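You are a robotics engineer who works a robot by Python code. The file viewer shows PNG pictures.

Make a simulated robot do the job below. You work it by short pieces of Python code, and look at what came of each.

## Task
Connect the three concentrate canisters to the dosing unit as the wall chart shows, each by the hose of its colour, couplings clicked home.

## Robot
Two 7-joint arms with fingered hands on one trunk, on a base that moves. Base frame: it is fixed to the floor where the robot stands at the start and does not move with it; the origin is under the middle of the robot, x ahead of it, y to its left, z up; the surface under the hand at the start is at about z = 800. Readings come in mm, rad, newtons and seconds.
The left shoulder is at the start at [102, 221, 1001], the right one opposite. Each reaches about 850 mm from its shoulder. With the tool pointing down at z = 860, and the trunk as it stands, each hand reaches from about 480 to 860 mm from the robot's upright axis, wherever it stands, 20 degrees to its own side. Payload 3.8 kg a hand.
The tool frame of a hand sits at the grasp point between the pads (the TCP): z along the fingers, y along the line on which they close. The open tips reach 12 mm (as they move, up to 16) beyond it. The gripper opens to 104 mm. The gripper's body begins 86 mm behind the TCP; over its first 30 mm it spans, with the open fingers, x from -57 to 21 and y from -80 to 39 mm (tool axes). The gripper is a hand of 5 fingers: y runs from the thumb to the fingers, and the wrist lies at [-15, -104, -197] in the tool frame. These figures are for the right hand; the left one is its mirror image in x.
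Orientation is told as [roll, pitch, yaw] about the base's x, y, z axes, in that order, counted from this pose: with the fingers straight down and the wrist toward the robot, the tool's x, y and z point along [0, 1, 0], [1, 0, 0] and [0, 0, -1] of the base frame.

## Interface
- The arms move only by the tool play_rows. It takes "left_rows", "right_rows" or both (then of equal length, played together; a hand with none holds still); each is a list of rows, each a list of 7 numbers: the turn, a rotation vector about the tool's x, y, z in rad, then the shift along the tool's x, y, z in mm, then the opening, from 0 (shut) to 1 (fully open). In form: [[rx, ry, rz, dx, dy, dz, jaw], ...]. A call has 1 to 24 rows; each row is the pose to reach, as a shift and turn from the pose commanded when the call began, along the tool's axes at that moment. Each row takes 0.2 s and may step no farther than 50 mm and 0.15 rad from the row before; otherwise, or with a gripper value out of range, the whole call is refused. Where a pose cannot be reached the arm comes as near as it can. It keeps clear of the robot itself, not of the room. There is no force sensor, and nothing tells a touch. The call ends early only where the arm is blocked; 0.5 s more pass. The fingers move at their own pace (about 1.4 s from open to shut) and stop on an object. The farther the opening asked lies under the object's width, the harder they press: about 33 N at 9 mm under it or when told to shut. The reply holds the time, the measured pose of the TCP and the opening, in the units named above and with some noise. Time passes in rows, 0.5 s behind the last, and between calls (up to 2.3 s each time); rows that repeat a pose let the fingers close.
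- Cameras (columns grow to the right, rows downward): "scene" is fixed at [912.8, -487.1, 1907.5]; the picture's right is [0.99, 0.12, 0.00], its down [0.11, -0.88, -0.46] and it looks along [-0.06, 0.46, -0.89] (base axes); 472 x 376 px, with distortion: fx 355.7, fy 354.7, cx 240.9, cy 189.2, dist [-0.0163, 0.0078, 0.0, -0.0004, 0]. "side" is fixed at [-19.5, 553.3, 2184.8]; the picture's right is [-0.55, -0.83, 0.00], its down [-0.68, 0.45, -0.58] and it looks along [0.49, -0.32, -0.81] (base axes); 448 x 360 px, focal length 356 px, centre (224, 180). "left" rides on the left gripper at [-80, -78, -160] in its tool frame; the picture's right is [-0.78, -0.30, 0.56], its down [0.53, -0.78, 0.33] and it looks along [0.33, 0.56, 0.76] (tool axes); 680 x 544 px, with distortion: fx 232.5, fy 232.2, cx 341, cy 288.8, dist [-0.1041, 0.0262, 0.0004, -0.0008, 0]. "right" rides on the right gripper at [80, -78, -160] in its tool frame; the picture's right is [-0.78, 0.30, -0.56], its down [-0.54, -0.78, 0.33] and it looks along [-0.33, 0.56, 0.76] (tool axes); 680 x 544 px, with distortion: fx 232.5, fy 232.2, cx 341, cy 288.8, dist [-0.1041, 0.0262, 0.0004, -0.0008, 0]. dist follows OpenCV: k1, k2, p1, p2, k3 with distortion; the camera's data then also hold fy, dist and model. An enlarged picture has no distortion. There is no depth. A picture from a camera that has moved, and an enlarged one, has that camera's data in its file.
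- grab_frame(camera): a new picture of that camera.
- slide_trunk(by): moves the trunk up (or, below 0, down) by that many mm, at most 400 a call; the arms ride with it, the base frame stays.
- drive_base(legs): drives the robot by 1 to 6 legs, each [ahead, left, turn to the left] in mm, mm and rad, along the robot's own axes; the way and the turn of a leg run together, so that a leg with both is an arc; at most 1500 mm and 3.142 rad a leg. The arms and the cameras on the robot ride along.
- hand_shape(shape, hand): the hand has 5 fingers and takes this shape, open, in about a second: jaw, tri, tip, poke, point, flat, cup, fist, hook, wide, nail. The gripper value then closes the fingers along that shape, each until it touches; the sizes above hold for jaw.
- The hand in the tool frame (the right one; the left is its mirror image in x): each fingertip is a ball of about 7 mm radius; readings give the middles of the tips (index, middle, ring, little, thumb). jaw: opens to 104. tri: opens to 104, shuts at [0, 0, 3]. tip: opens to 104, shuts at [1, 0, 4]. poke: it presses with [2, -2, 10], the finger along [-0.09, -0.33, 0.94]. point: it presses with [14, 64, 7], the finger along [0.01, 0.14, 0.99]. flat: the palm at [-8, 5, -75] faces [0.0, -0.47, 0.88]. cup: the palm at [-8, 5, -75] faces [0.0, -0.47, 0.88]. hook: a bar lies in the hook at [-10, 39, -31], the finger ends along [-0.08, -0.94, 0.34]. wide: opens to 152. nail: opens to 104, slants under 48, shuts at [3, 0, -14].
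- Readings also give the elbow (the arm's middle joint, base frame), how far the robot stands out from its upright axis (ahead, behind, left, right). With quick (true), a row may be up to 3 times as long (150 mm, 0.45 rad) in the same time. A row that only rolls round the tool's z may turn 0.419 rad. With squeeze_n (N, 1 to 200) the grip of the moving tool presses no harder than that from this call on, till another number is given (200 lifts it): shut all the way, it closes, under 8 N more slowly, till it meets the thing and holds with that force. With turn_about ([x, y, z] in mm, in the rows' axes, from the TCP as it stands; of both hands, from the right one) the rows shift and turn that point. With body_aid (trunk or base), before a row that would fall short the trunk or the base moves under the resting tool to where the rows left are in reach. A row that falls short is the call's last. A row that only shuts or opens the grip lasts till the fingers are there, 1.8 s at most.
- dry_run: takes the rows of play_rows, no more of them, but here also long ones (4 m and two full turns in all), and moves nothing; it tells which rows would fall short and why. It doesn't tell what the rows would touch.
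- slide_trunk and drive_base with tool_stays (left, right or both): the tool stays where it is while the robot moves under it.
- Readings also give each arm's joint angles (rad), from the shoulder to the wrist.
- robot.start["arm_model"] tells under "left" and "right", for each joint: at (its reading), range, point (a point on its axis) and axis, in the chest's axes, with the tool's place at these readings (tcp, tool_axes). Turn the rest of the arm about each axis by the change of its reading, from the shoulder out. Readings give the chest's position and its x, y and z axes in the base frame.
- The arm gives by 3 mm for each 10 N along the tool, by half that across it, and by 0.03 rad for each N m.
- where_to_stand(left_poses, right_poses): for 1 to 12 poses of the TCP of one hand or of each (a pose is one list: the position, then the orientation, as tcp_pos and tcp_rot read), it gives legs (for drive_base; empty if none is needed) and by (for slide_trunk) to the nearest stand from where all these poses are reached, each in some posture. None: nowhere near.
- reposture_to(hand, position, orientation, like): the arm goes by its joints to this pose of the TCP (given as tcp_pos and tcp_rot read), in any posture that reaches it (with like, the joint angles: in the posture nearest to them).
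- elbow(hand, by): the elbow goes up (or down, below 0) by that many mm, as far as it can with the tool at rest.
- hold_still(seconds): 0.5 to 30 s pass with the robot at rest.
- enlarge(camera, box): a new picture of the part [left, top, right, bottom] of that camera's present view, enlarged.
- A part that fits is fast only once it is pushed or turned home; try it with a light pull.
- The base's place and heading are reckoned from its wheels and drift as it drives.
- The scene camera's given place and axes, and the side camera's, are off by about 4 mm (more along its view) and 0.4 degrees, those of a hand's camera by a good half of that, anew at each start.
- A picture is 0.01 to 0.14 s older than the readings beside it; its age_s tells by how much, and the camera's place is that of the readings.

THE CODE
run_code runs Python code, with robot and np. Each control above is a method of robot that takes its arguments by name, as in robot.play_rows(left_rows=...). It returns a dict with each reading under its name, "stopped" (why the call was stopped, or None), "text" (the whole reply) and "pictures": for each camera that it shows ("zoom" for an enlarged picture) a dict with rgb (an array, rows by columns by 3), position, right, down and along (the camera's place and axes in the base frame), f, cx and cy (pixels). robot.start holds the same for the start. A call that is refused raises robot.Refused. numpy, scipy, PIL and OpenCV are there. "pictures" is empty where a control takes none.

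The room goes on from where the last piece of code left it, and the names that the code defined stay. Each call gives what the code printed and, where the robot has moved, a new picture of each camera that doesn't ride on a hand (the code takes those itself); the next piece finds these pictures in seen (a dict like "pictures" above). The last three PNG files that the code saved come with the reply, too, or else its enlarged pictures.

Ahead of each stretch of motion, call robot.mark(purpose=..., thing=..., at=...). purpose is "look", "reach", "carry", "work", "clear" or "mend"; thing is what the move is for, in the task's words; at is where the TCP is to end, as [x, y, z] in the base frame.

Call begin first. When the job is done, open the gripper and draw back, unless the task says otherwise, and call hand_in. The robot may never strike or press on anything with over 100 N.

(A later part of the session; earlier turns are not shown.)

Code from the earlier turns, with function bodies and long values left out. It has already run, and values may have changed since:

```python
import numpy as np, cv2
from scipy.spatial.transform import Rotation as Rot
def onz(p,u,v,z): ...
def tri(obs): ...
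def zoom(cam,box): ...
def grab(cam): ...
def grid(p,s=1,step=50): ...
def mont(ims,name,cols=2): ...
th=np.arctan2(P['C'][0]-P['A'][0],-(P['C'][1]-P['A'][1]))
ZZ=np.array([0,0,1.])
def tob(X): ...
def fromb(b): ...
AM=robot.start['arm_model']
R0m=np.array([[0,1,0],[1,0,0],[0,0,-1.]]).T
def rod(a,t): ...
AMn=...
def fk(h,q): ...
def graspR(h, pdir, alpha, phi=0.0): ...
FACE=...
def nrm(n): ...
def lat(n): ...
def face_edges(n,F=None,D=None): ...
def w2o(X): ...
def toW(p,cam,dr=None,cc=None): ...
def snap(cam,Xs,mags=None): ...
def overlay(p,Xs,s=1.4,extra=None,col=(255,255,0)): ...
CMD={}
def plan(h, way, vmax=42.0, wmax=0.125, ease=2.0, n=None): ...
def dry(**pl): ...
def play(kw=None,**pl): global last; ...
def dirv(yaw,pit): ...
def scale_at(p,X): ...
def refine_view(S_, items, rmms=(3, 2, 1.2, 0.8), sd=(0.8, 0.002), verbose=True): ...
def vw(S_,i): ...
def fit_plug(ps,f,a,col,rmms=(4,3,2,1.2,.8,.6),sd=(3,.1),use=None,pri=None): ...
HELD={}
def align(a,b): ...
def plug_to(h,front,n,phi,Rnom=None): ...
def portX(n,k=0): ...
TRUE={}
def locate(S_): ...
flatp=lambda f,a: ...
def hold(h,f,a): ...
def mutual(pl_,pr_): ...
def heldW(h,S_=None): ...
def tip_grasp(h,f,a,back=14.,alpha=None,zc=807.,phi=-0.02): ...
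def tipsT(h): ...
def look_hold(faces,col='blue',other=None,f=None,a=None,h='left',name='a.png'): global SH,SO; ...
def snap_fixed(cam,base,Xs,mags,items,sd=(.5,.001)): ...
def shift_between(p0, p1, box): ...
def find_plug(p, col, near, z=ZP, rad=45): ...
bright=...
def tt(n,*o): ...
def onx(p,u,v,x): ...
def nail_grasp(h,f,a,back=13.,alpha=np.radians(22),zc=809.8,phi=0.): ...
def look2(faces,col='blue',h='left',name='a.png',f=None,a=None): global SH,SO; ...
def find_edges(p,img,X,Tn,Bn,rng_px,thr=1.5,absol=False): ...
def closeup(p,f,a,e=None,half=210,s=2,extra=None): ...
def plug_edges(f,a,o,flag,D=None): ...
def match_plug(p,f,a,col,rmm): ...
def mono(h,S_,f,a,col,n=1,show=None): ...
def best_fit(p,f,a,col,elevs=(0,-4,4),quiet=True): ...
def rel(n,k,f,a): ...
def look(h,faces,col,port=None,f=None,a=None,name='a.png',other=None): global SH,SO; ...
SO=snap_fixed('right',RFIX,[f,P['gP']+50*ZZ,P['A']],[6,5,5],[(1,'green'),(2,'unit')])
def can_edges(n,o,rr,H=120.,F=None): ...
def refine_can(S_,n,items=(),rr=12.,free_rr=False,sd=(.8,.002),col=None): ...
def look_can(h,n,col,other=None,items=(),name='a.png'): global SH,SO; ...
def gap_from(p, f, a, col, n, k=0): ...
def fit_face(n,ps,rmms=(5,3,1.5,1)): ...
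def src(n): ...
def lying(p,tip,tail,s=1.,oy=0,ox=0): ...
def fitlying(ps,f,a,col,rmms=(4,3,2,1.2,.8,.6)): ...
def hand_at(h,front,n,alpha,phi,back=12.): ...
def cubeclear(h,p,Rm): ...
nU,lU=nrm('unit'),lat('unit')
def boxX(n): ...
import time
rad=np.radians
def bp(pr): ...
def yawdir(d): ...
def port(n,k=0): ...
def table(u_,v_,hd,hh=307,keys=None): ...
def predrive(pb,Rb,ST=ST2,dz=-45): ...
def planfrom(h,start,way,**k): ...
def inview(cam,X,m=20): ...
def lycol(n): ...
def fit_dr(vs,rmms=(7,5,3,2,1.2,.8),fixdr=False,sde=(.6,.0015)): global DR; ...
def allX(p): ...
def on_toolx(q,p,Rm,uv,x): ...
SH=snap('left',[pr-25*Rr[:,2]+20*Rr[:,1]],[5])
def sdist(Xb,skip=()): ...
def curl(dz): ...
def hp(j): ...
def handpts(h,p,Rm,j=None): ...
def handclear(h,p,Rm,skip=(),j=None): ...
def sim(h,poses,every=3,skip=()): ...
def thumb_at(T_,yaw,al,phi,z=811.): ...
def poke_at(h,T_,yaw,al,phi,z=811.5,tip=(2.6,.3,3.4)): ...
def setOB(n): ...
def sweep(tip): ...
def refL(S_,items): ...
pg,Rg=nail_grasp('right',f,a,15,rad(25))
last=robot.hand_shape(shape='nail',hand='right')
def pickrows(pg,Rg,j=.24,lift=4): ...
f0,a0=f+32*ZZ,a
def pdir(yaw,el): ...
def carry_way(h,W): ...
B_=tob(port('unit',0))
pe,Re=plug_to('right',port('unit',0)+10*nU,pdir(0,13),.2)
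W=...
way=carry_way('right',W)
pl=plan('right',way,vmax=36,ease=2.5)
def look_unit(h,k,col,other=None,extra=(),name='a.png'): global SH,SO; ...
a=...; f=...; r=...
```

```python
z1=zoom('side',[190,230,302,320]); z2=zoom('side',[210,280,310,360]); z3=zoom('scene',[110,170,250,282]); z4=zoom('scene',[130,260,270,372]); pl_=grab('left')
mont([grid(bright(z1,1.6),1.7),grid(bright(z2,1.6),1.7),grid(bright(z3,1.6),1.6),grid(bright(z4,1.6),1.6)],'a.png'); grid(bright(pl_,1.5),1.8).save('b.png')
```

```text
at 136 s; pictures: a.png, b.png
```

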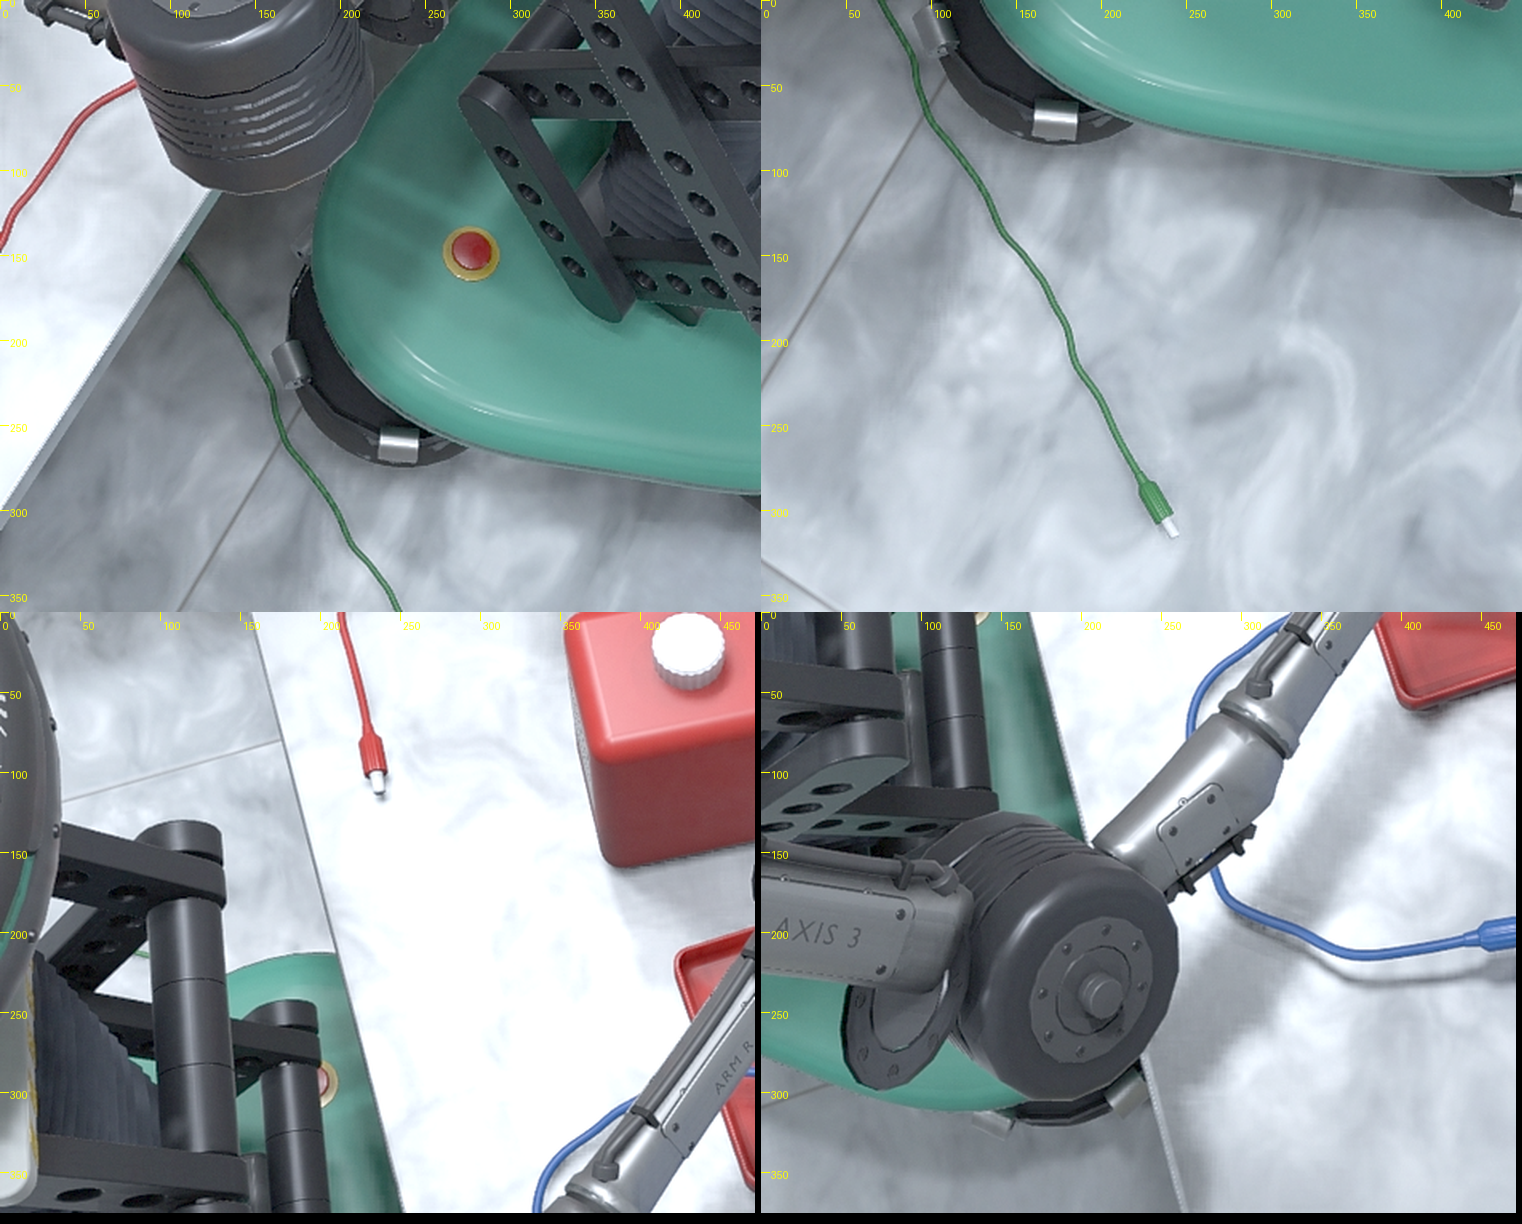

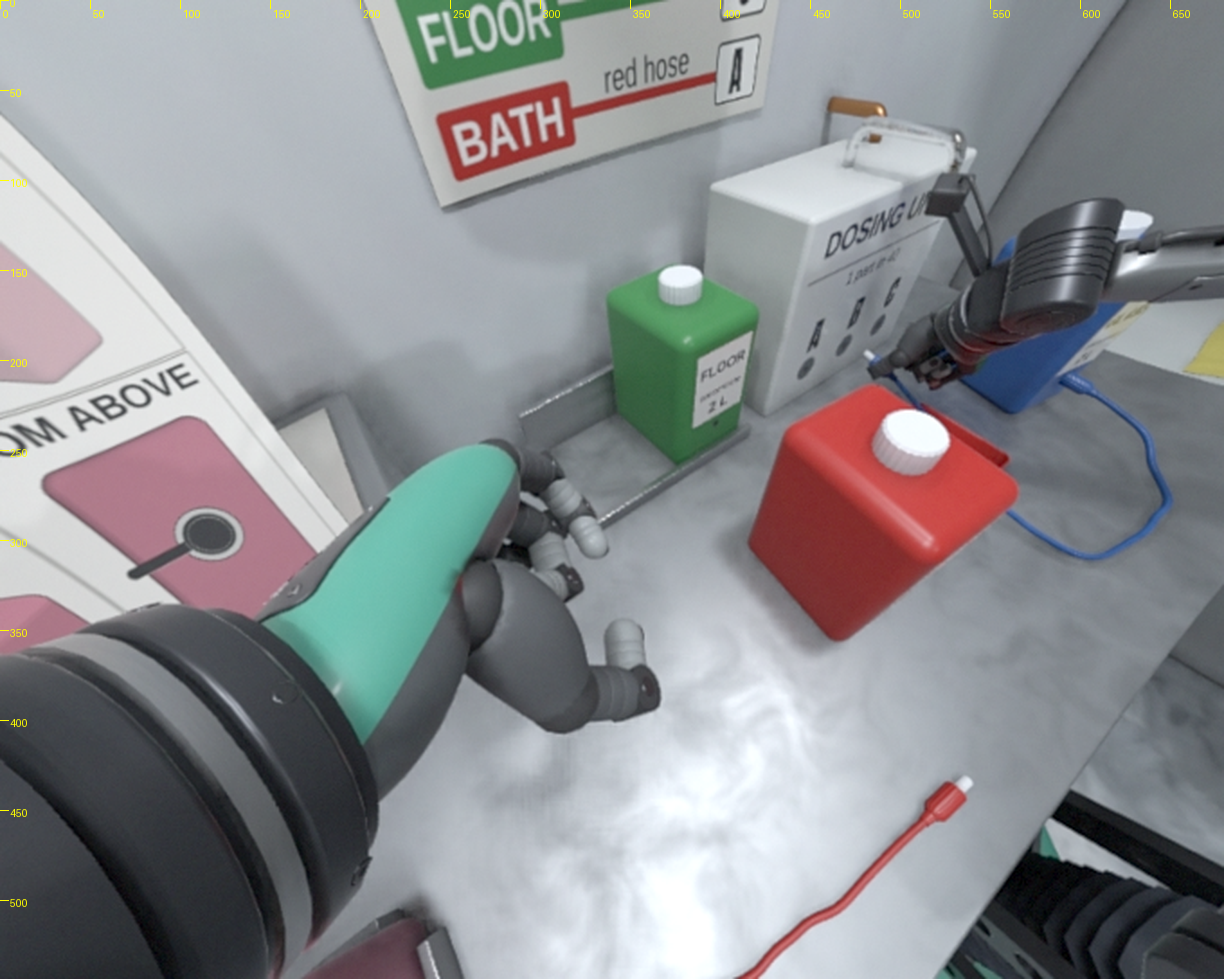

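```python
q2=toW(z2,'side'); q1=toW(z1,'side')
tipF=onz(q2,(1175-761)/1.7,535/1.7,7.85); tailF=onz(q2,(1143-761)/1.7,478/1.7,7.85); print('tip',tipF,tob(tipF),'tail',tailF,tob(tailF),np.linalg.norm(tipF-tailF))
for uv in[(1075,350),(1000,225),(925,105)]: print(tob(onz(q2,(uv[0]-761)/1.7,uv[1]/1.7,3)))
print(tob(onz(q1,185/1.7,255/1.7,3)))
for z in(5,40,80,120,200):
    for rpy in([0,0,0.3],[0,0.45,0.3],[0,-.5,0.3]):
        try:
            r=robot.where_to_stand(left_poses=[[float(tipF[0]),float(tipF[1]),z]+rpy]); print(z,rpy,r['text'][:300])
        except Exception as e: print(z,rpy,'ERR',e)
print(robot.start['text'][:2500])
```

```text
tip [180.89 145.55   7.85] [225.38  55.74   7.85] tail [225.13 141.68   7.85] [263.88  33.57   7.85] 44.41747174010097
[351.38 -20.83   3.  ]
[447.04 -72.15   3.  ]
[ 545.81 -122.76    3.  ]
[ 709.72 -218.31    3.  ]
5 [0, 0, 0.3] legs: None
by: None
5 [0, 0.45, 0.3] legs: None
by: None
5 [0, -0.5, 0.3] legs: None
by: None
40 [0, 0, 0.3] legs: None
by: None
40 [0, 0.45, 0.3] legs: None
by: None
40 [0, -0.5, 0.3] legs: None
by: None
80 [0, 0, 0.3] legs: None
by: None
80 [0, 0.45, 0.3] legs: None
by: None
80 [0, -0.5, 0.3] legs: None
by: None
120 [0, 0, 0.3] legs: None
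by: None
120 [0, 0.45, 0.3] legs: None
by: None
120 [0, -0.5, 0.3] legs: None
by: None
200 [0, 0, 0.3] legs: [[-375.0, 150.0, 0.0]]
by: -300.0
200 [0, 0.45, 0.3] legs: [[-225.0, 75.0, 0.0], [0.0, 0.0, 0.262]]
by: -300.0
200 [0, -0.5, 0.3] legs: None
by: None
time_s: 0.0
left_tcp_pos: [499.2, 365.4, 1064.1]
left_tcp_rot: [0.0, 0.0, 0.0]
left_gripper_width: 103.5
left_shape: jaw
left_fingertips: [[-6.0, 57.6, 3.6], [10.8, 59.4, 4.5], [29.0, 60.4, -0.1], [43.3, 56.8, -19.3], [0.3, -59.3, 1.3]]
left_joint angles: [1.593, 1.096, -0.302, 1.841, 1.271, -2.011, 0.421]
left_elbow: [246.5, 480.8, 983.9]
right_tcp_pos: [588.1, -93.8, 983.0]
right_tcp_rot: [-0.001, 0.002, 0.0]
right_gripper_width: 103.5
right_shape: jaw
right_fingertips: [[5.7, 58.1, 3.4], [-10.9, 59.3, 4.1], [-28.0, 58.9, 0.5], [-42.7, 56.9, -19.5], [0.4, -58.4, 1.6]]
right_joint angles: [1.627, 0.396, -0.684, 1.784, 0.756, -2.011, 0.803]
right_elbow: [372.3, -318.9, 948.4]
trunk travel left (down, up): [-100.0, 356.0]
robot x, y, heading: [-1.0, -0.2, -0.003]
stands out: [665.0, 316.0, 553.0, 391.0]
chest position: [65.0, -0.4, 1013.6]
chest axes: [[0.9458, 0.0, -0.3246], [0.0, 1.0, -0.0001], [0.3246, 0.0001, 0.9458]]
at 136 s; pictures: scene, side
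```

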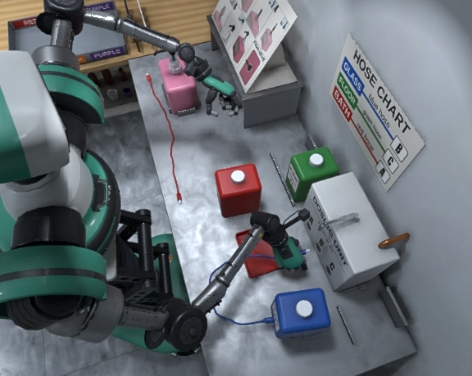

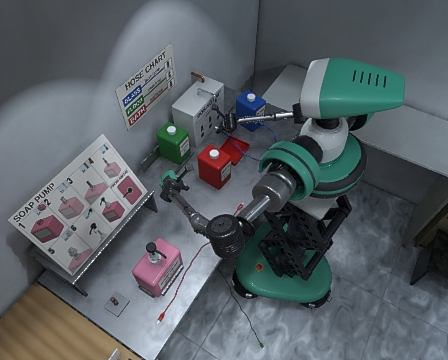

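```python
m=AMn['left']; print(m['pt'].round(1)); print(m['ax'].round(2)); print(m['at'],m['tcp']); print(robot.start.keys())
for q4 in(.03,.1,.2,.3,.5):
    x,Rm,ps,ax=fk('left',np.array([0,0.2,0,q4,0,0,0.])); print(q4,'shoulder',ps[1].round(1),'wrist',ps[5].round(1),'dist',np.linalg.norm(ps[5]-ps[1]).round(1),'tcp',x.round(),'wrist in tool',(Rm.T@(ps[5]-x)).round(1),'p0',ps[0].round(1),ps[2].round(1))
print(AM if len(str(AM))<1500 else list(AM['left'].keys()))
# base: e-stop from two views
q3=toW(z3,'scene'); es=tri([(q1,471/1.7,250/1.7),(q3,(320)/1.6,(1083-612)/1.6)]); print(es)
```

```text
[[ 39.6 152.    0.2]
 [ 39.6 221.    0.2]
 [ 79.6 299.    1.1]
 [180.  476.8  31.8]
 [206.6 462.4 136.5]
 [231.2 380.  342.3]
 [276.8 380.1 311.5]]
[[ 0.   -1.   -0.  ]
 [-0.02 -0.    1.  ]
 [-0.46 -0.89 -0.01]
 [ 0.86 -0.44 -0.28]
 [-0.11  0.37 -0.92]
 [-0.23 -0.91 -0.34]
 [-0.83 -0.    0.56]]
[ 1.59  1.1  -0.3   1.84  1.27 -2.01  0.42] [394.  365.1 189.6]
dict_keys(['stopped', 'text', 'time_s', 'left_tcp_pos', 'left_tcp_rot', 'left_gripper_width', 'left_shape', 'left_fingertips', 'left_joint angles', 'left_elbow', 'right_tcp_pos', 'right_tcp_rot', 'right_gripper_width', 'right_shape', 'right_fingertips', 'right_joint angles', 'right_elbow', 'trunk travel left (down, up)', 'robot x, y, heading', 'stands out', 'chest position', 'chest axes', 'pictures', 'arm_model'])
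0.03 shoulder [ 39.6 221.    0.2] wrist [  49.7  344.3 -608.1] dist 620.7 tcp [  21.  374. -828.] wrist in tool [  14.9 -104.4 -197.3] p0 [ 39.6 152.    0.2] [ 39.6 238.4 -85.7]
0.1 shoulder [ 39.6 221.    0.2] wrist [  72.7  344.4 -608.6] dist 622.1 tcp [  60.  374. -830.] wrist in tool [  14.9 -104.4 -197.3] p0 [ 39.6 152.    0.2] [ 39.6 238.4 -85.7]
0.2 shoulder [ 39.6 221.    0.2] wrist [ 105.6  344.  -606.7] dist 622.7 tcp [ 115.  374. -828.] wrist in tool [  14.9 -104.4 -197.3] p0 [ 39.6 152.    0.2] [ 39.6 238.4 -85.7]
0.3 shoulder [ 39.6 221.    0.2] wrist [ 138.1  342.9 -601.5] dist 621.8 tcp [ 170.  372. -821.] wrist in tool [  14.9 -104.4 -197.3] p0 [ 39.6 152.    0.2] [ 39.6 238.4 -85.7]
0.5 shoulder [ 39.6 221.    0.2] wrist [ 200.7  339.  -581.9] dist 615.4 tcp [ 275.  366. -791.] wrist in tool [  14.9 -104.4 -197.3] p0 [ 39.6 152.    0.2] [ 39.6 238.4 -85.7]
['at', 'range', 'point', 'axis', 'slides', 'tcp', 'tool_axes']
(array([519.66, -43.46, 262.73]), [3.39, 3.39])
at 136 s; pictures: none, as the robot has not moved
```

```python
bx,by_,bh=last['robot x, y, heading']; RZb=rod(ZZ,bh); B0=np.array([bx,by_,0.])
def longrows(h,p,Rm,n=12):
    p0,Rc=CMD[h]; rv=Rot.from_matrix(Rc.T@Rm).as_rotvec(); d=Rc.T@(p-p0)
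    return [[float(x) for x in np.r_[rv*t,d*t,.3]] for t in np.linspace(1/n,1,n)]
def lowpose(x,y,z,sh=(152,221,868),yaw=0.):
    p=np.array([x,y,z],float); d=p-sh; d/=np.linalg.norm(d); R_=rod(ZZ,yaw)@R0m; w=R_@np.array([-15,104,197.]); R_=align(w/np.linalg.norm(w),d)@R_
    return B0+RZb@p,RZb@R_
for x,y,z in[(400,221,150),(400,221,100),(400,221,60),(152,450,100),(152,450,60),(152,221,40),(300,380,60)]:
    r=robot.dry_run(left_rows=longrows('left',*lowpose(x,y,z),n=4)); print((x,y,z),r['text'].split('\n')[0][:420])
```

```text
(400, 221, 150) left hand would fall short: row 3, 4 (row 3: the arm is stretched; short by 179.0 mm and 0.122 rad; the last pose is in reach with the trunk moved by -300.0 mm; with body_aid the robot looks for a place from which the rows are in reach)
(400, 221, 100) left hand would fall short: row 3, 4 (row 3: the arm is stretched; short by 221.0 mm and 0.157 rad; no clear posture reaches the last pose from here; with body_aid the robot looks for a place from which the rows are in reach)
(400, 221, 60) left hand would fall short: row 2, 3, 4 (row 2: the arm is stretched; short by 16.0 mm and 0.017 rad; no clear posture reaches the last pose from here; with body_aid the robot looks for a place from which the rows are in reach)
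(152, 450, 100) left hand would fall short: row 3, 4 (row 3: the arm is stretched; short by 184.0 mm and 0.209 rad; no clear posture reaches the last pose from here; with body_aid the robot looks for a place from which the rows are in reach)
(152, 450, 60) left hand would fall short: row 3, 4 (row 3: the arm is stretched; short by 218.0 mm and 0.209 rad; no clear posture reaches the last pose from here; with body_aid the robot looks for a place from which the rows are in reach)
(152, 221, 40) left hand would fall short: row 3, 4 (row 3: the arm is stretched; short by 215.0 mm and 0.175 rad; no clear posture reaches the last pose from here; with body_aid the robot looks for a place from which the rows are in reach)
(300, 380, 60) left hand would fall short: row 3, 4 (row 3: the arm is stretched; short by 237.0 mm and 0.209 rad; no clear posture reaches the last pose from here; with body_aid the robot looks for a place from which the rows are in reach)
at 136 s; pictures: scene, side
```

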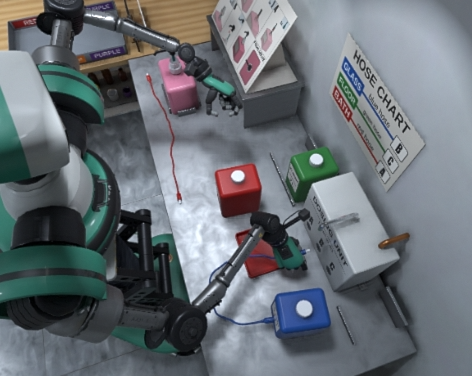

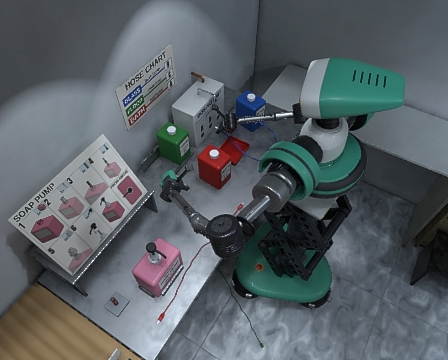

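```python
def reach(x,y,z,yaw=0.,sh=(125,221,930)):
    t=robot.dry_run(left_rows=longrows('left',*lowpose(x,y,z,sh,yaw),n=1))['text'].split('\n')[0]
    return ('in reach with the trunk' in t or 'every row' in t or 'another posture' in t),t
t0=time.time(); BD=[]
for x,y in[(250,221),(320,221),(400,221),(550,221),(700,221),(125,330),(125,400),(125,550),(250,350)]:
    lo_,hi_=40,450
    for it in range(8):
        z=(lo_+hi_)/2; ok,t=reach(x,y,z)
        if ok: hi_=z; tt_=t
        else: lo_=z
    BD.append((x,y,hi_)); print(x,y,round(hi_),tt_[tt_.find('the last pose is'):][:70],round(time.time()-t0))
```

```text
250 221 232 the last pose is in reach with the trunk moved by -250.0 mm; with body 5
320 221 104 the last pose is in reach with the trunk moved by -300.0 mm; with body 10
400 221 126 the last pose is in reach with the trunk moved by -300.0 mm; with body 15
550 221 194 the last pose is in reach with the trunk moved by -300.0 mm; with body 20
700 221 303 the last pose is in reach with the trunk moved by -300.0 mm; with body 24
125 330 90 the last pose is in reach with the trunk moved by -300.0 mm; with body 29
125 400 101 the last pose is in reach with the trunk moved by -300.0 mm; with body 35
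125 550 147 the last pose is in reach with the trunk moved by -300.0 mm; with body 40
250 350 101 the last pose is in reach with the trunk moved by -300.0 mm; with body 45
at 136 s; pictures: scene, side
```

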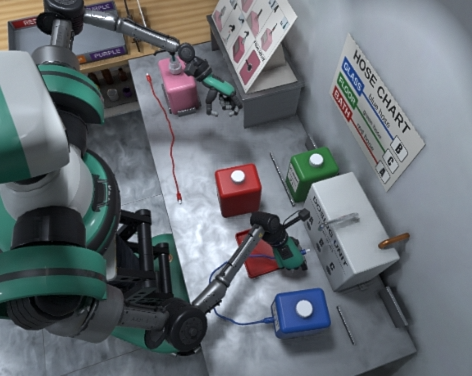

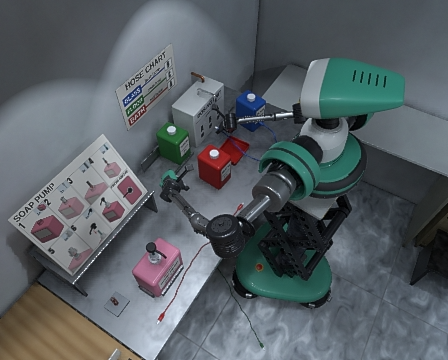

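```python
def stereo(h,k,n,col,f,a,name='a.png'):
    p,q=vw(SH,0),vw(SO,0)
    f,a,ed=fit_plug([p,q],f,a,col,sd=(4,.25),rmms=(3,2,1.2,.8,.5,.4)); hold(h,f,a); rel(n,k,f,a); ex=portX(n,k)
    hf=int(np.clip(60/scale_at(q,f)/1.2,70,250))
    mont([closeup(p,f,a,ed[0],250,2,ex),closeup(q,f,a,ed[1],hf,max(2,500//hf),ex)],name); return f,a
ft,at=np.array([16.11,-1.3,-8.36]),np.array([.93,0,.37]); at/=np.linalg.norm(at)
f,a=stereo('right',0,'unit','blue',TRUE['right'][0]+TRUE['right'][1]@ft,a)
```

```text
plug fit n [57, 42] med 0.48 sd [0.1  0.08 0.18 0.34 0.55]
held: front [16.61 -0.93 -8.82] axis [0.96 0.03 0.29] alpha 16.8 axis at x=0 [ -1.5  -13.84]
   front vs port (in,left,up) [-42.96  -0.05   2.27] tip [-29.23  -0.81   4.89] yaw -3.1 elev 10.8
at 136 s; pictures: a.png
```

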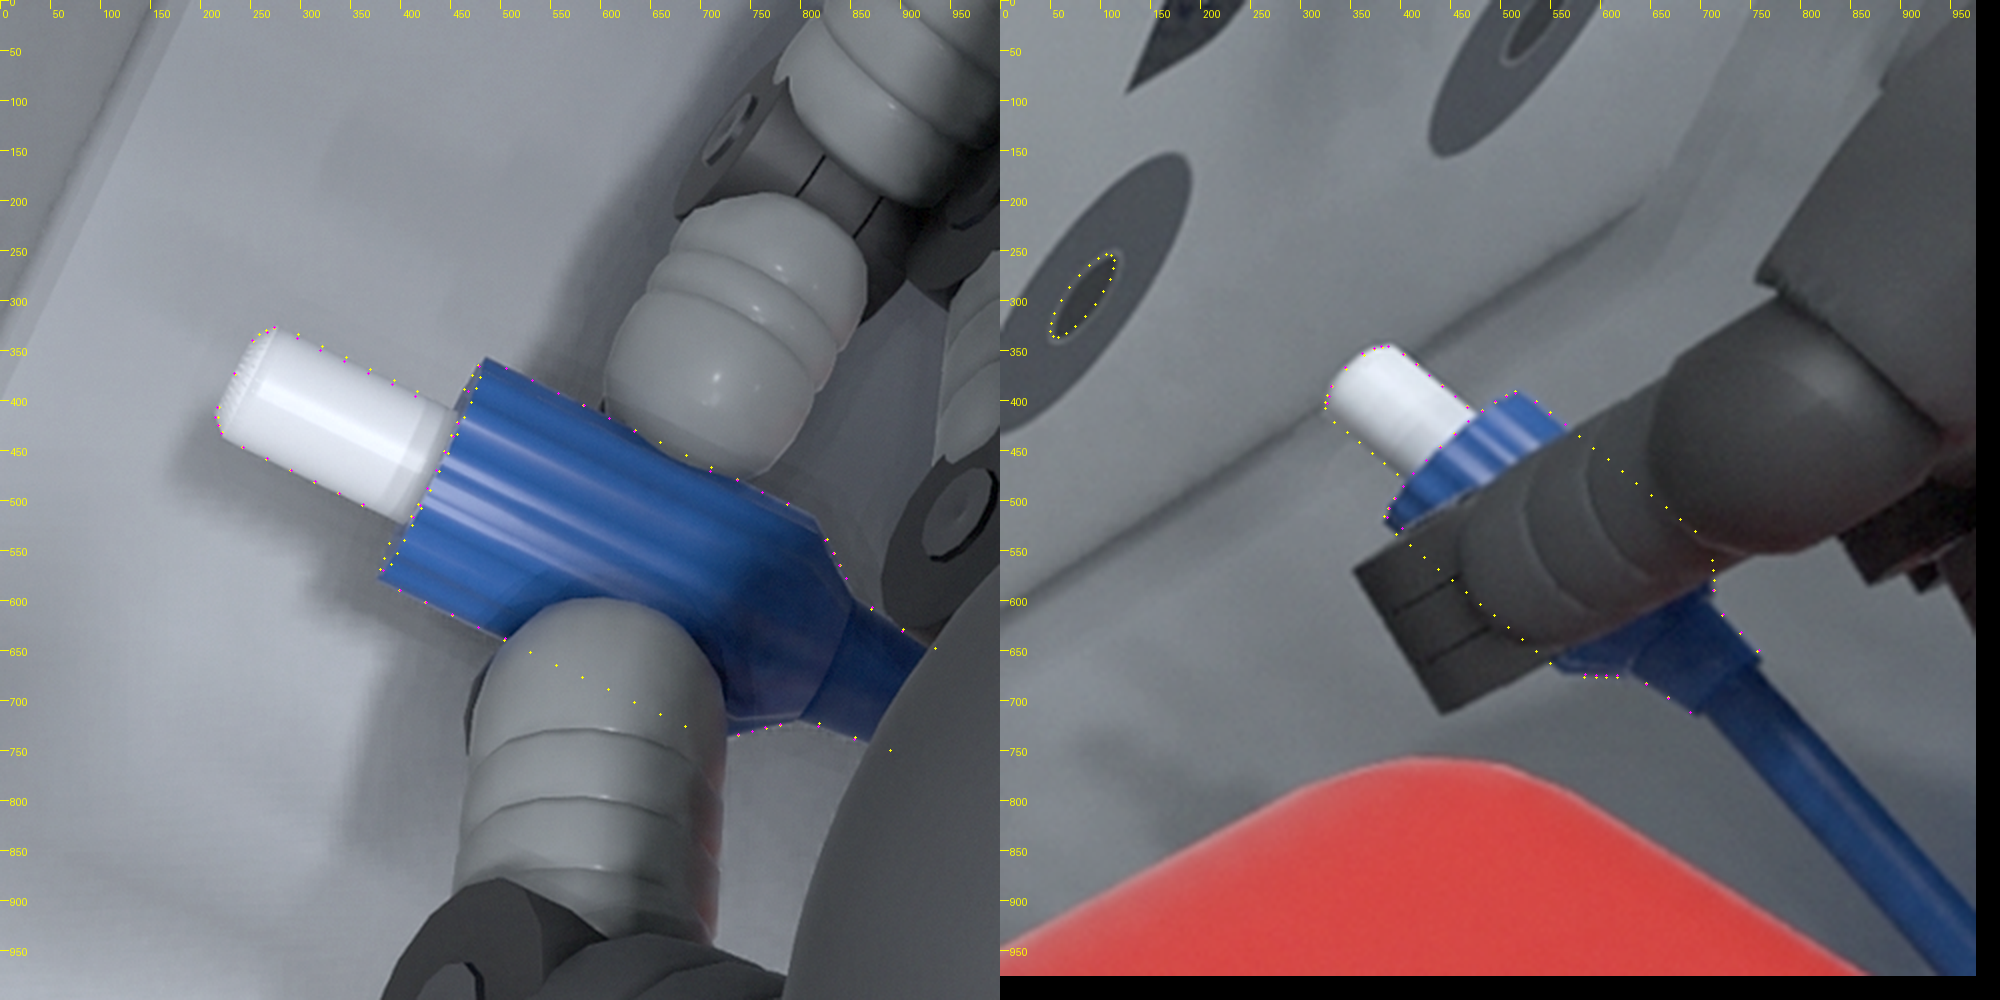

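```python
def pinT(h):
    ft,at=HELD[h]; s=1 if h=='right' else -1; t=(ft[0]-2.9*s)/at[0]; return ft-t*at,t+14.
def ipose(h,n,k,depth,ah,pitch,phi,off=(0,0)):
    # tip at this depth on the port's axis, hand tilted by ah, coupling nose-up by pitch about the pinch line
    ax=nrm(n); R0_=graspR(h,ax,rad(ah),phi); y=R0_[:,1]; s=1 if h=='right' else -1
    up=np.cross(ax,y); up*=np.sign(up[2]); d=ax*np.cos(rad(pitch))+up*np.sin(rad(pitch))
    at=HELD[h][1]; Rm=align(d*np.sqrt(1-at[1]**2)+y*at[1],d)@R0_
    pt,L_=pinT(h); pin=port(n,k)+depth*ax+off[0]*lat(n)+off[1]*ZZ-L_*d
    return pin-Rm@pt,Rm,0.
def arel(h): return float(np.degrees(np.arctan2(HELD[h][1][2],abs(HELD[h][1][0]))))
print(pinT('right'),arel('right'))
for dp,ah,pi_ in[(-4,27,10.2),(4.5,27,10.2),(7,30,4),(9,33,0),(14,35,0),(20,35,0)]:
    p,Rm,_=ipose('right','unit',0,dp,ah,pi_,.2); print(dp,ah,cubeclear('right',p,Rm),handclear('right',p,Rm,('bench',),0))
tg=ipose('right','unit',0,-4,27,27-arel('right'),.2)
r=play(right=plan('right',[tg],vmax=14))
def look_u(h,k,col,other,name='a.png'):
    global SH,SO
    f,a=heldW(h)
    SH=snap(h,[f-2*a]+[port('unit',i) for i in(-1,0,1)],[6,4,4,4])
    refine_view(SH,[(1,'unit'),(2,'unit'),(3,'unit')],rmms=(3,2,1.2,.8),sd=(1.2,.002)); locate(SH); f,a=heldW(h,SH); print('if not slipped:',end=''); rel('unit',k,f,a)
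    SO=snap(other,[f,FACE['green'][0]+55*ZZ],[6,3.5]); refine_view(SO,[(0,'unit'),(1,'green')]); return f,a
f,a=look_u('right',0,'blue','left'); f,a=stereo('right',0,'unit','blue',f,a)
```

```text
(array([  2.9 ,  -1.4 , -12.97]), np.float64(28.332395773974213)) 16.81410119311269
-4 27 (np.float64(16.639941098002964), 'unit') (14, 'unit', 19)
4.5 27 (np.float64(8.139943532461757), 'unit') (6, 'unit', 19)
7 30 (np.float64(14.980545115654033), 'unit') (14, 'unit', 19)
9 33 (np.float64(22.148445859480745), 'unit') (12, 'unit', 0)
14 35 (np.float64(22.935474850358485), 'spout') (7, 'unit', 0)
20 35 (np.float64(17.144006974327205), 'unit') (1, 'unit', 0)
right t 136.7 bench [ 928.94 -570.62  834.07] err [ 0.81 -2.88 -0.59] rot err mrad [ 3.87 -0.22  0.68] w 9.3 q [0.766, 0.213, -0.991, 1.154, 0.082, -1.433, 2.405] elbow [ 539.71 -672.56 1066.17]
chest [459.0, -207.1, 1274.6] [0.9554, 0.2933, -0.034] ["right joints allow a turn about the tool's z of: [1.396, -3.665]"]
right view shift [-0.91  1.01 -1.1 ] mrad [-0.09  0.33  0.03] n 116 med px 0.08
right located [ 928.77 -568.21  834.83] vs cmd [ 0.64 -0.47  0.17] mrad [ 3.7  -2.81  2.15] vs reading [-0.17  2.41  0.76]
if not slipped:   front vs port (in,left,up) [-17.18  -0.02  -2.23] tip [-3.4  -0.49  0.23] yaw -1.9 elev 10.1
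left view shift [0.16 0.29 0.24] mrad [0.28 1.08 0.46] n 172 med px 0.07
plug fit n [58, 45] med 0.40 sd [0.08 0.07 0.18 0.31 0.53]
held: front [16.26 -1.39 -8.16] axis [0.96 0.01 0.29] alpha 16.7 axis at x=0 [ -1.56 -13.03]
   front vs port (in,left,up) [-17.2    0.58  -2.88] tip [-3.43  0.4  -0.32] yaw -0.7 elev 10.5
at 138 s; pictures: scene, side, a.png
```

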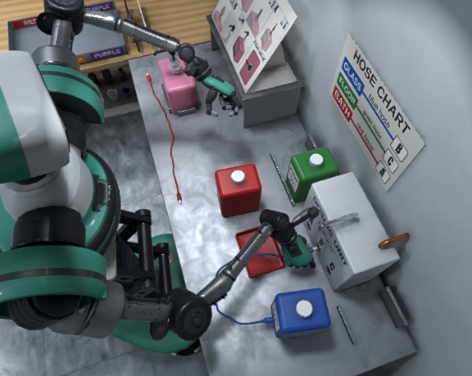

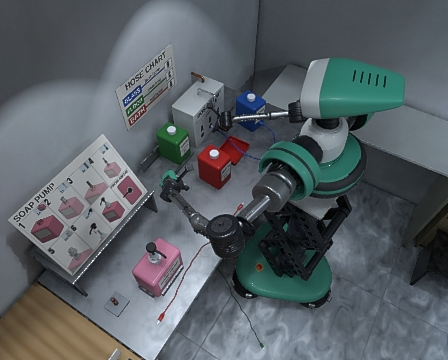

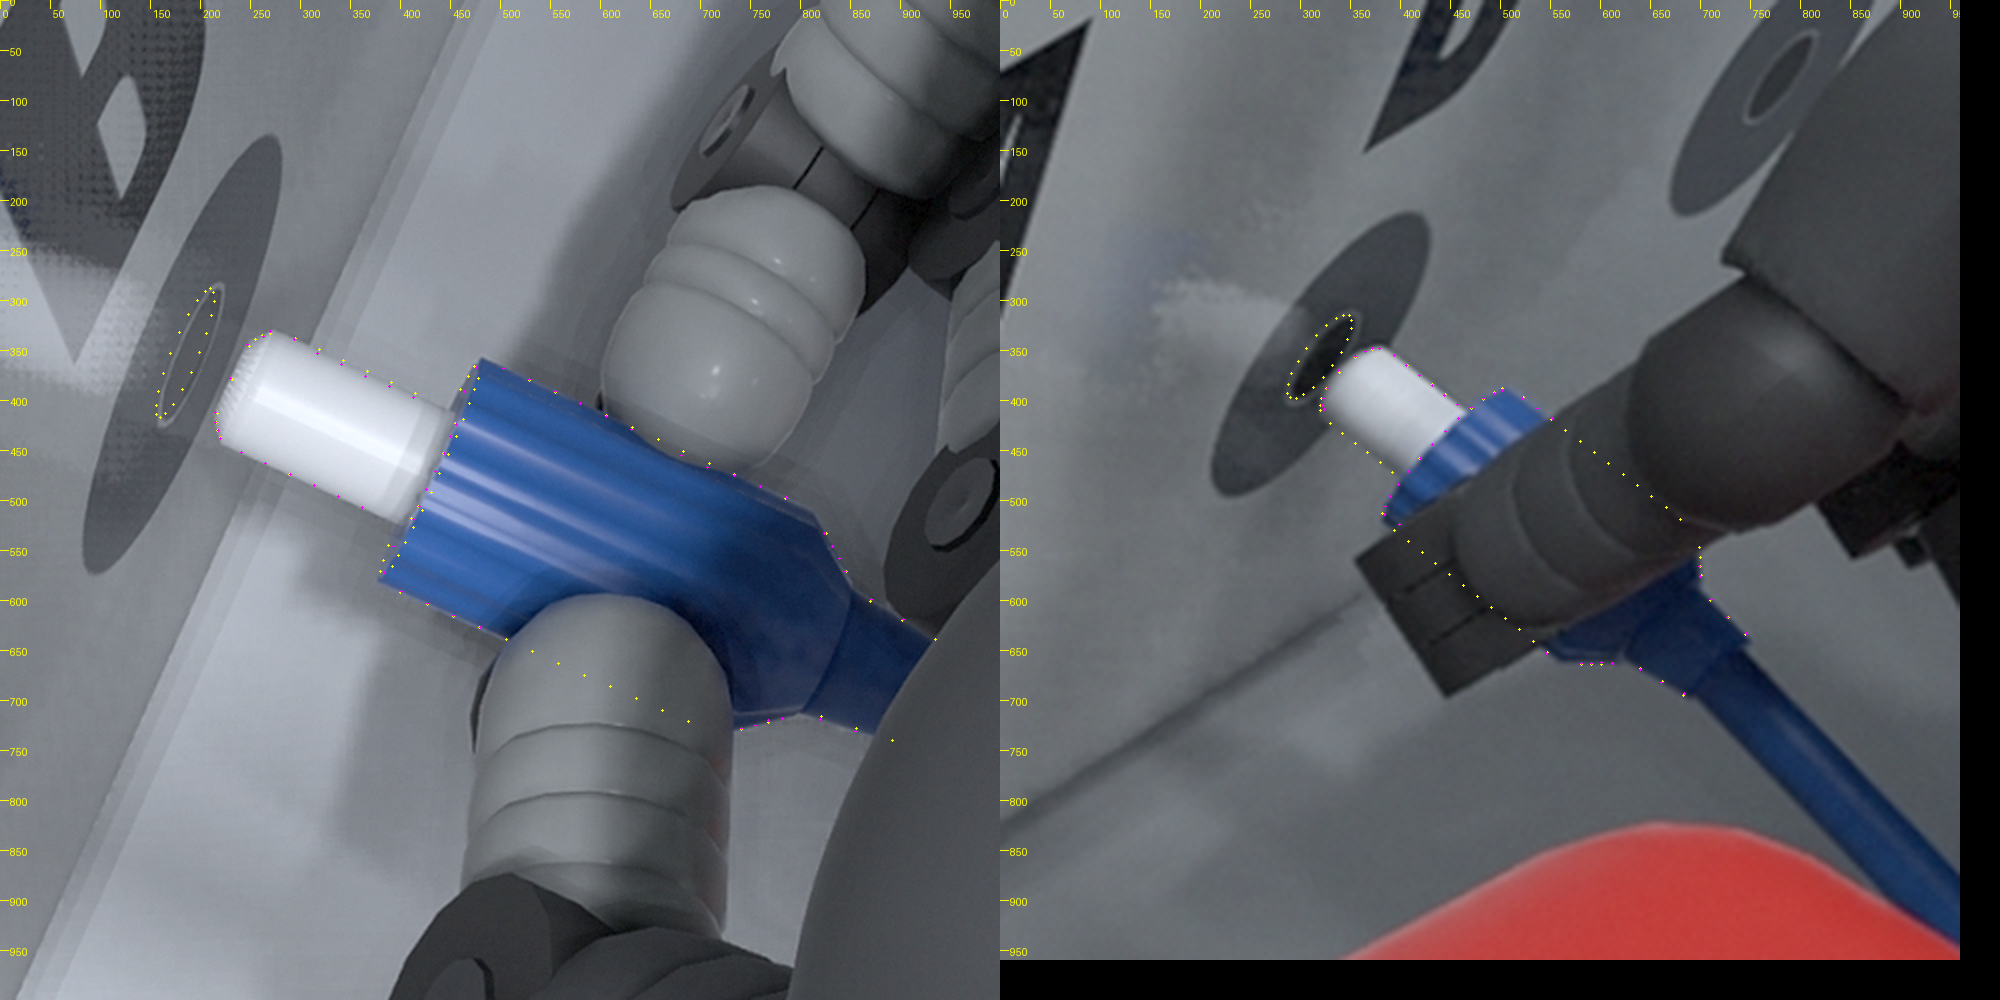

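```python
robot.mark(purpose='work',thing='blue hose coupling into port B',at=[float(a_) for a_ in w2o(ipose('right','unit',0,14,33,0,.2)[0])])
pl=[ipose('right','unit',0,*x_,.2) for x_ in[(-1,27,10.3),(1.5,27,10),(3.5,27,9),(5,28,6),(6.3,29.5,3),(7.5,31,0),(8.5,32,0)]]
r=play(right=pl); print(r['right_fingertips'])
f,a=look_u('right',0,'blue','left')
pt,L_=pinT('right'); pin=TRUE['right'][0]+TRUE['right'][1]@pt; print('pinch vs port',(pin-port('unit'))@np.stack([nU,lU,ZZ],1))
f=pin+(L_-14)*nU; a=nU.copy(); ex=portX('unit',0)
mont([closeup(vw(SH,0),f,a,None,250,2,ex),closeup(vw(SO,0),f,a,None,100,5,ex)],'a.png')
```

```text
right t 140.0 bench [ 939.   -571.71  840.27] err [-2.21 -2.66 -0.27] rot err mrad [-3.03  4.48 -3.21] w 9.2 q [0.764, 0.197, -0.99, 1.138, 0.023, -1.407, 2.484] elbow [ 540.81 -670.64 1069.57]
chest [458.7, -207.1, 1274.6] [0.9554, 0.2932, -0.0338] ["right joints allow a turn about the tool's z of: [1.222, -2.094]"]
[[3.0, 10.7, -13.1], [-8.3, -3.4, -57.5], [-25.4, -5.0, -63.4], [-37.1, -6.6, -68.6], [2.0, -13.9, -15.0]]
right view shift [-0.68  2.31  0.18] mrad [ 0.14 -0.9  -1.39] n 117 med px 0.08
right located [ 939.06 -569.26  840.55] vs cmd [-2.15 -0.22  0.01] mrad [-3.03  5.46 -2.55] vs reading [0.06 2.45 0.28]
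if not slipped:   front vs port (in,left,up) [-8.07 -0.93  3.57] tip [ 5.45 -1.69  7.13] yaw -3.1 elev 14.7
left view shift [0.12 0.17 0.36] mrad [-0.12  0.88  0.56] n 158 med px 0.08
pinch vs port [-21.54  -0.17   0.03]
at 140 s; pictures: scene, side, a.png
```

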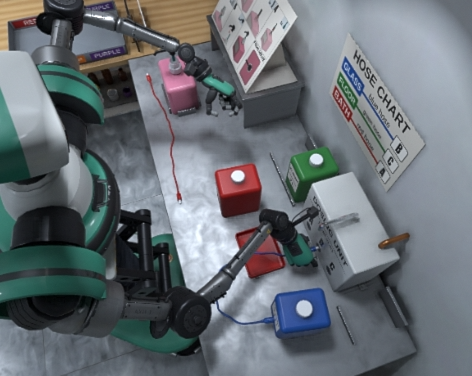

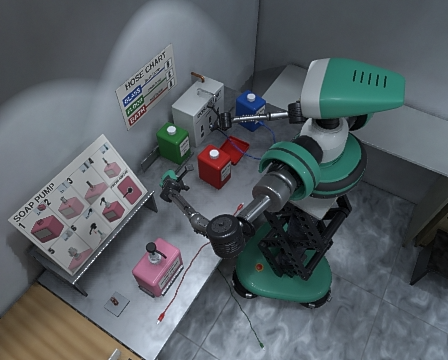

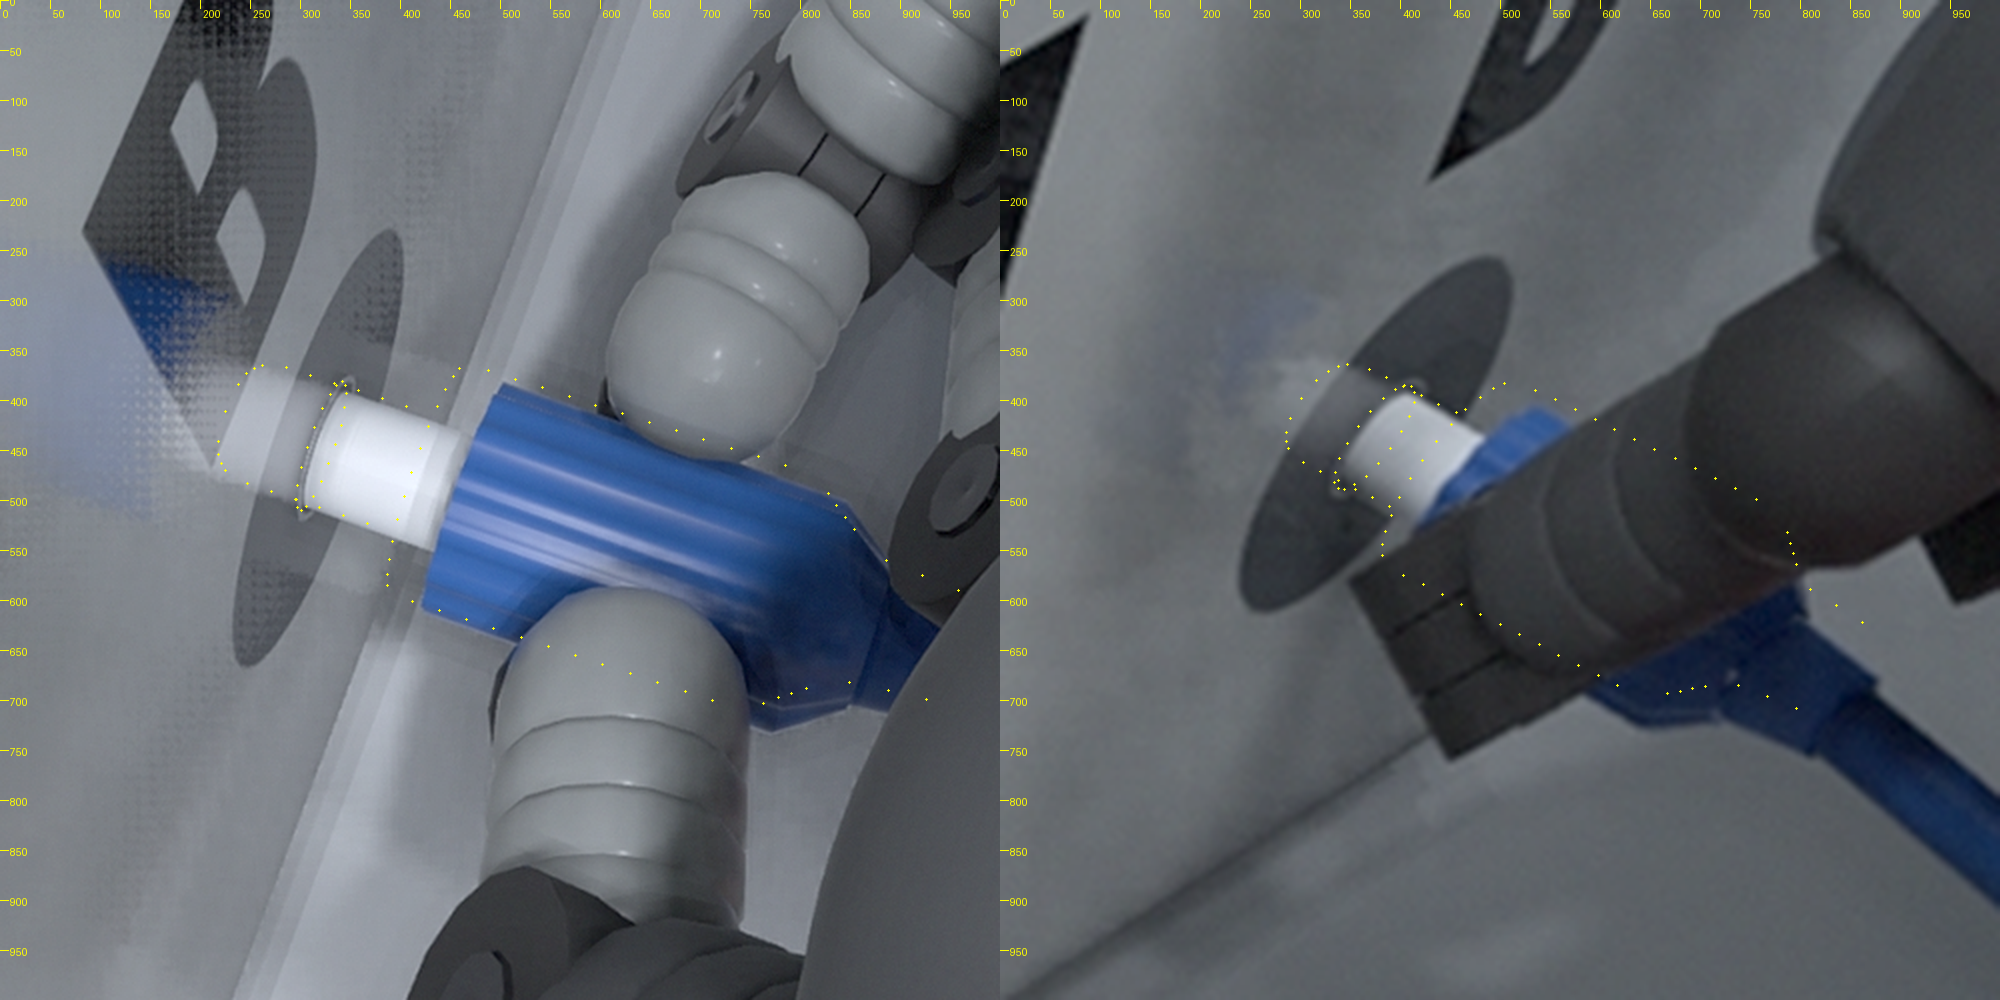

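```python
def stereo_in(h,k,n,col,f,a,name='a.png',views_=None,axisw=True):
    ps=views_ or [vw(SH,0),vw(SO,0)]; c=port(n,k); ax=nrm(n)
    use=lambda i,p,E,ps_:(E[0]-c)@ax<-.8
    # the stem goes through the port's mouth
    pri=lambda f,a:np.repeat(np.array([(f+a*((c-f)@ax)/(a@ax)-c)@lat(n),(f+a*((c-f)@ax)/(a@ax)-c)[2]])/.6,4)
    f,a,ed=fit_plug(ps,f,a,col,sd=(4,.25),rmms=(3,2,1.2,.8,.5,.4),use=use,pri=pri); hold(h,f,a); rel(n,k,f,a); ex=portX(n,k); ims=[]
    for p,e in zip(ps,ed):
        hf=int(np.clip(50/scale_at(p,f),60,250)); ims.append(closeup(p,f,a,e,hf,max(2,500//hf),ex))
    mont(ims,name); return f,a
f,a=stereo_in('right',0,'unit','blue',port('unit')-9.6*nU-.5*ZZ,pdir(0,3))
```

```text
plug fit n [44, 30] med 0.29 sd [0.08 0.09 0.21 0.36 0.61]
held: front [12.37 -1.59 -5.41] axis [0.88 0.   0.48] alpha 28.5 axis at x=0 [ -1.63 -12.12]
   front vs port (in,left,up) [-9.94  0.12 -0.69] tip [4.04 0.01 0.1 ] yaw -0.4 elev 3.2
at 140 s; pictures: a.png
```

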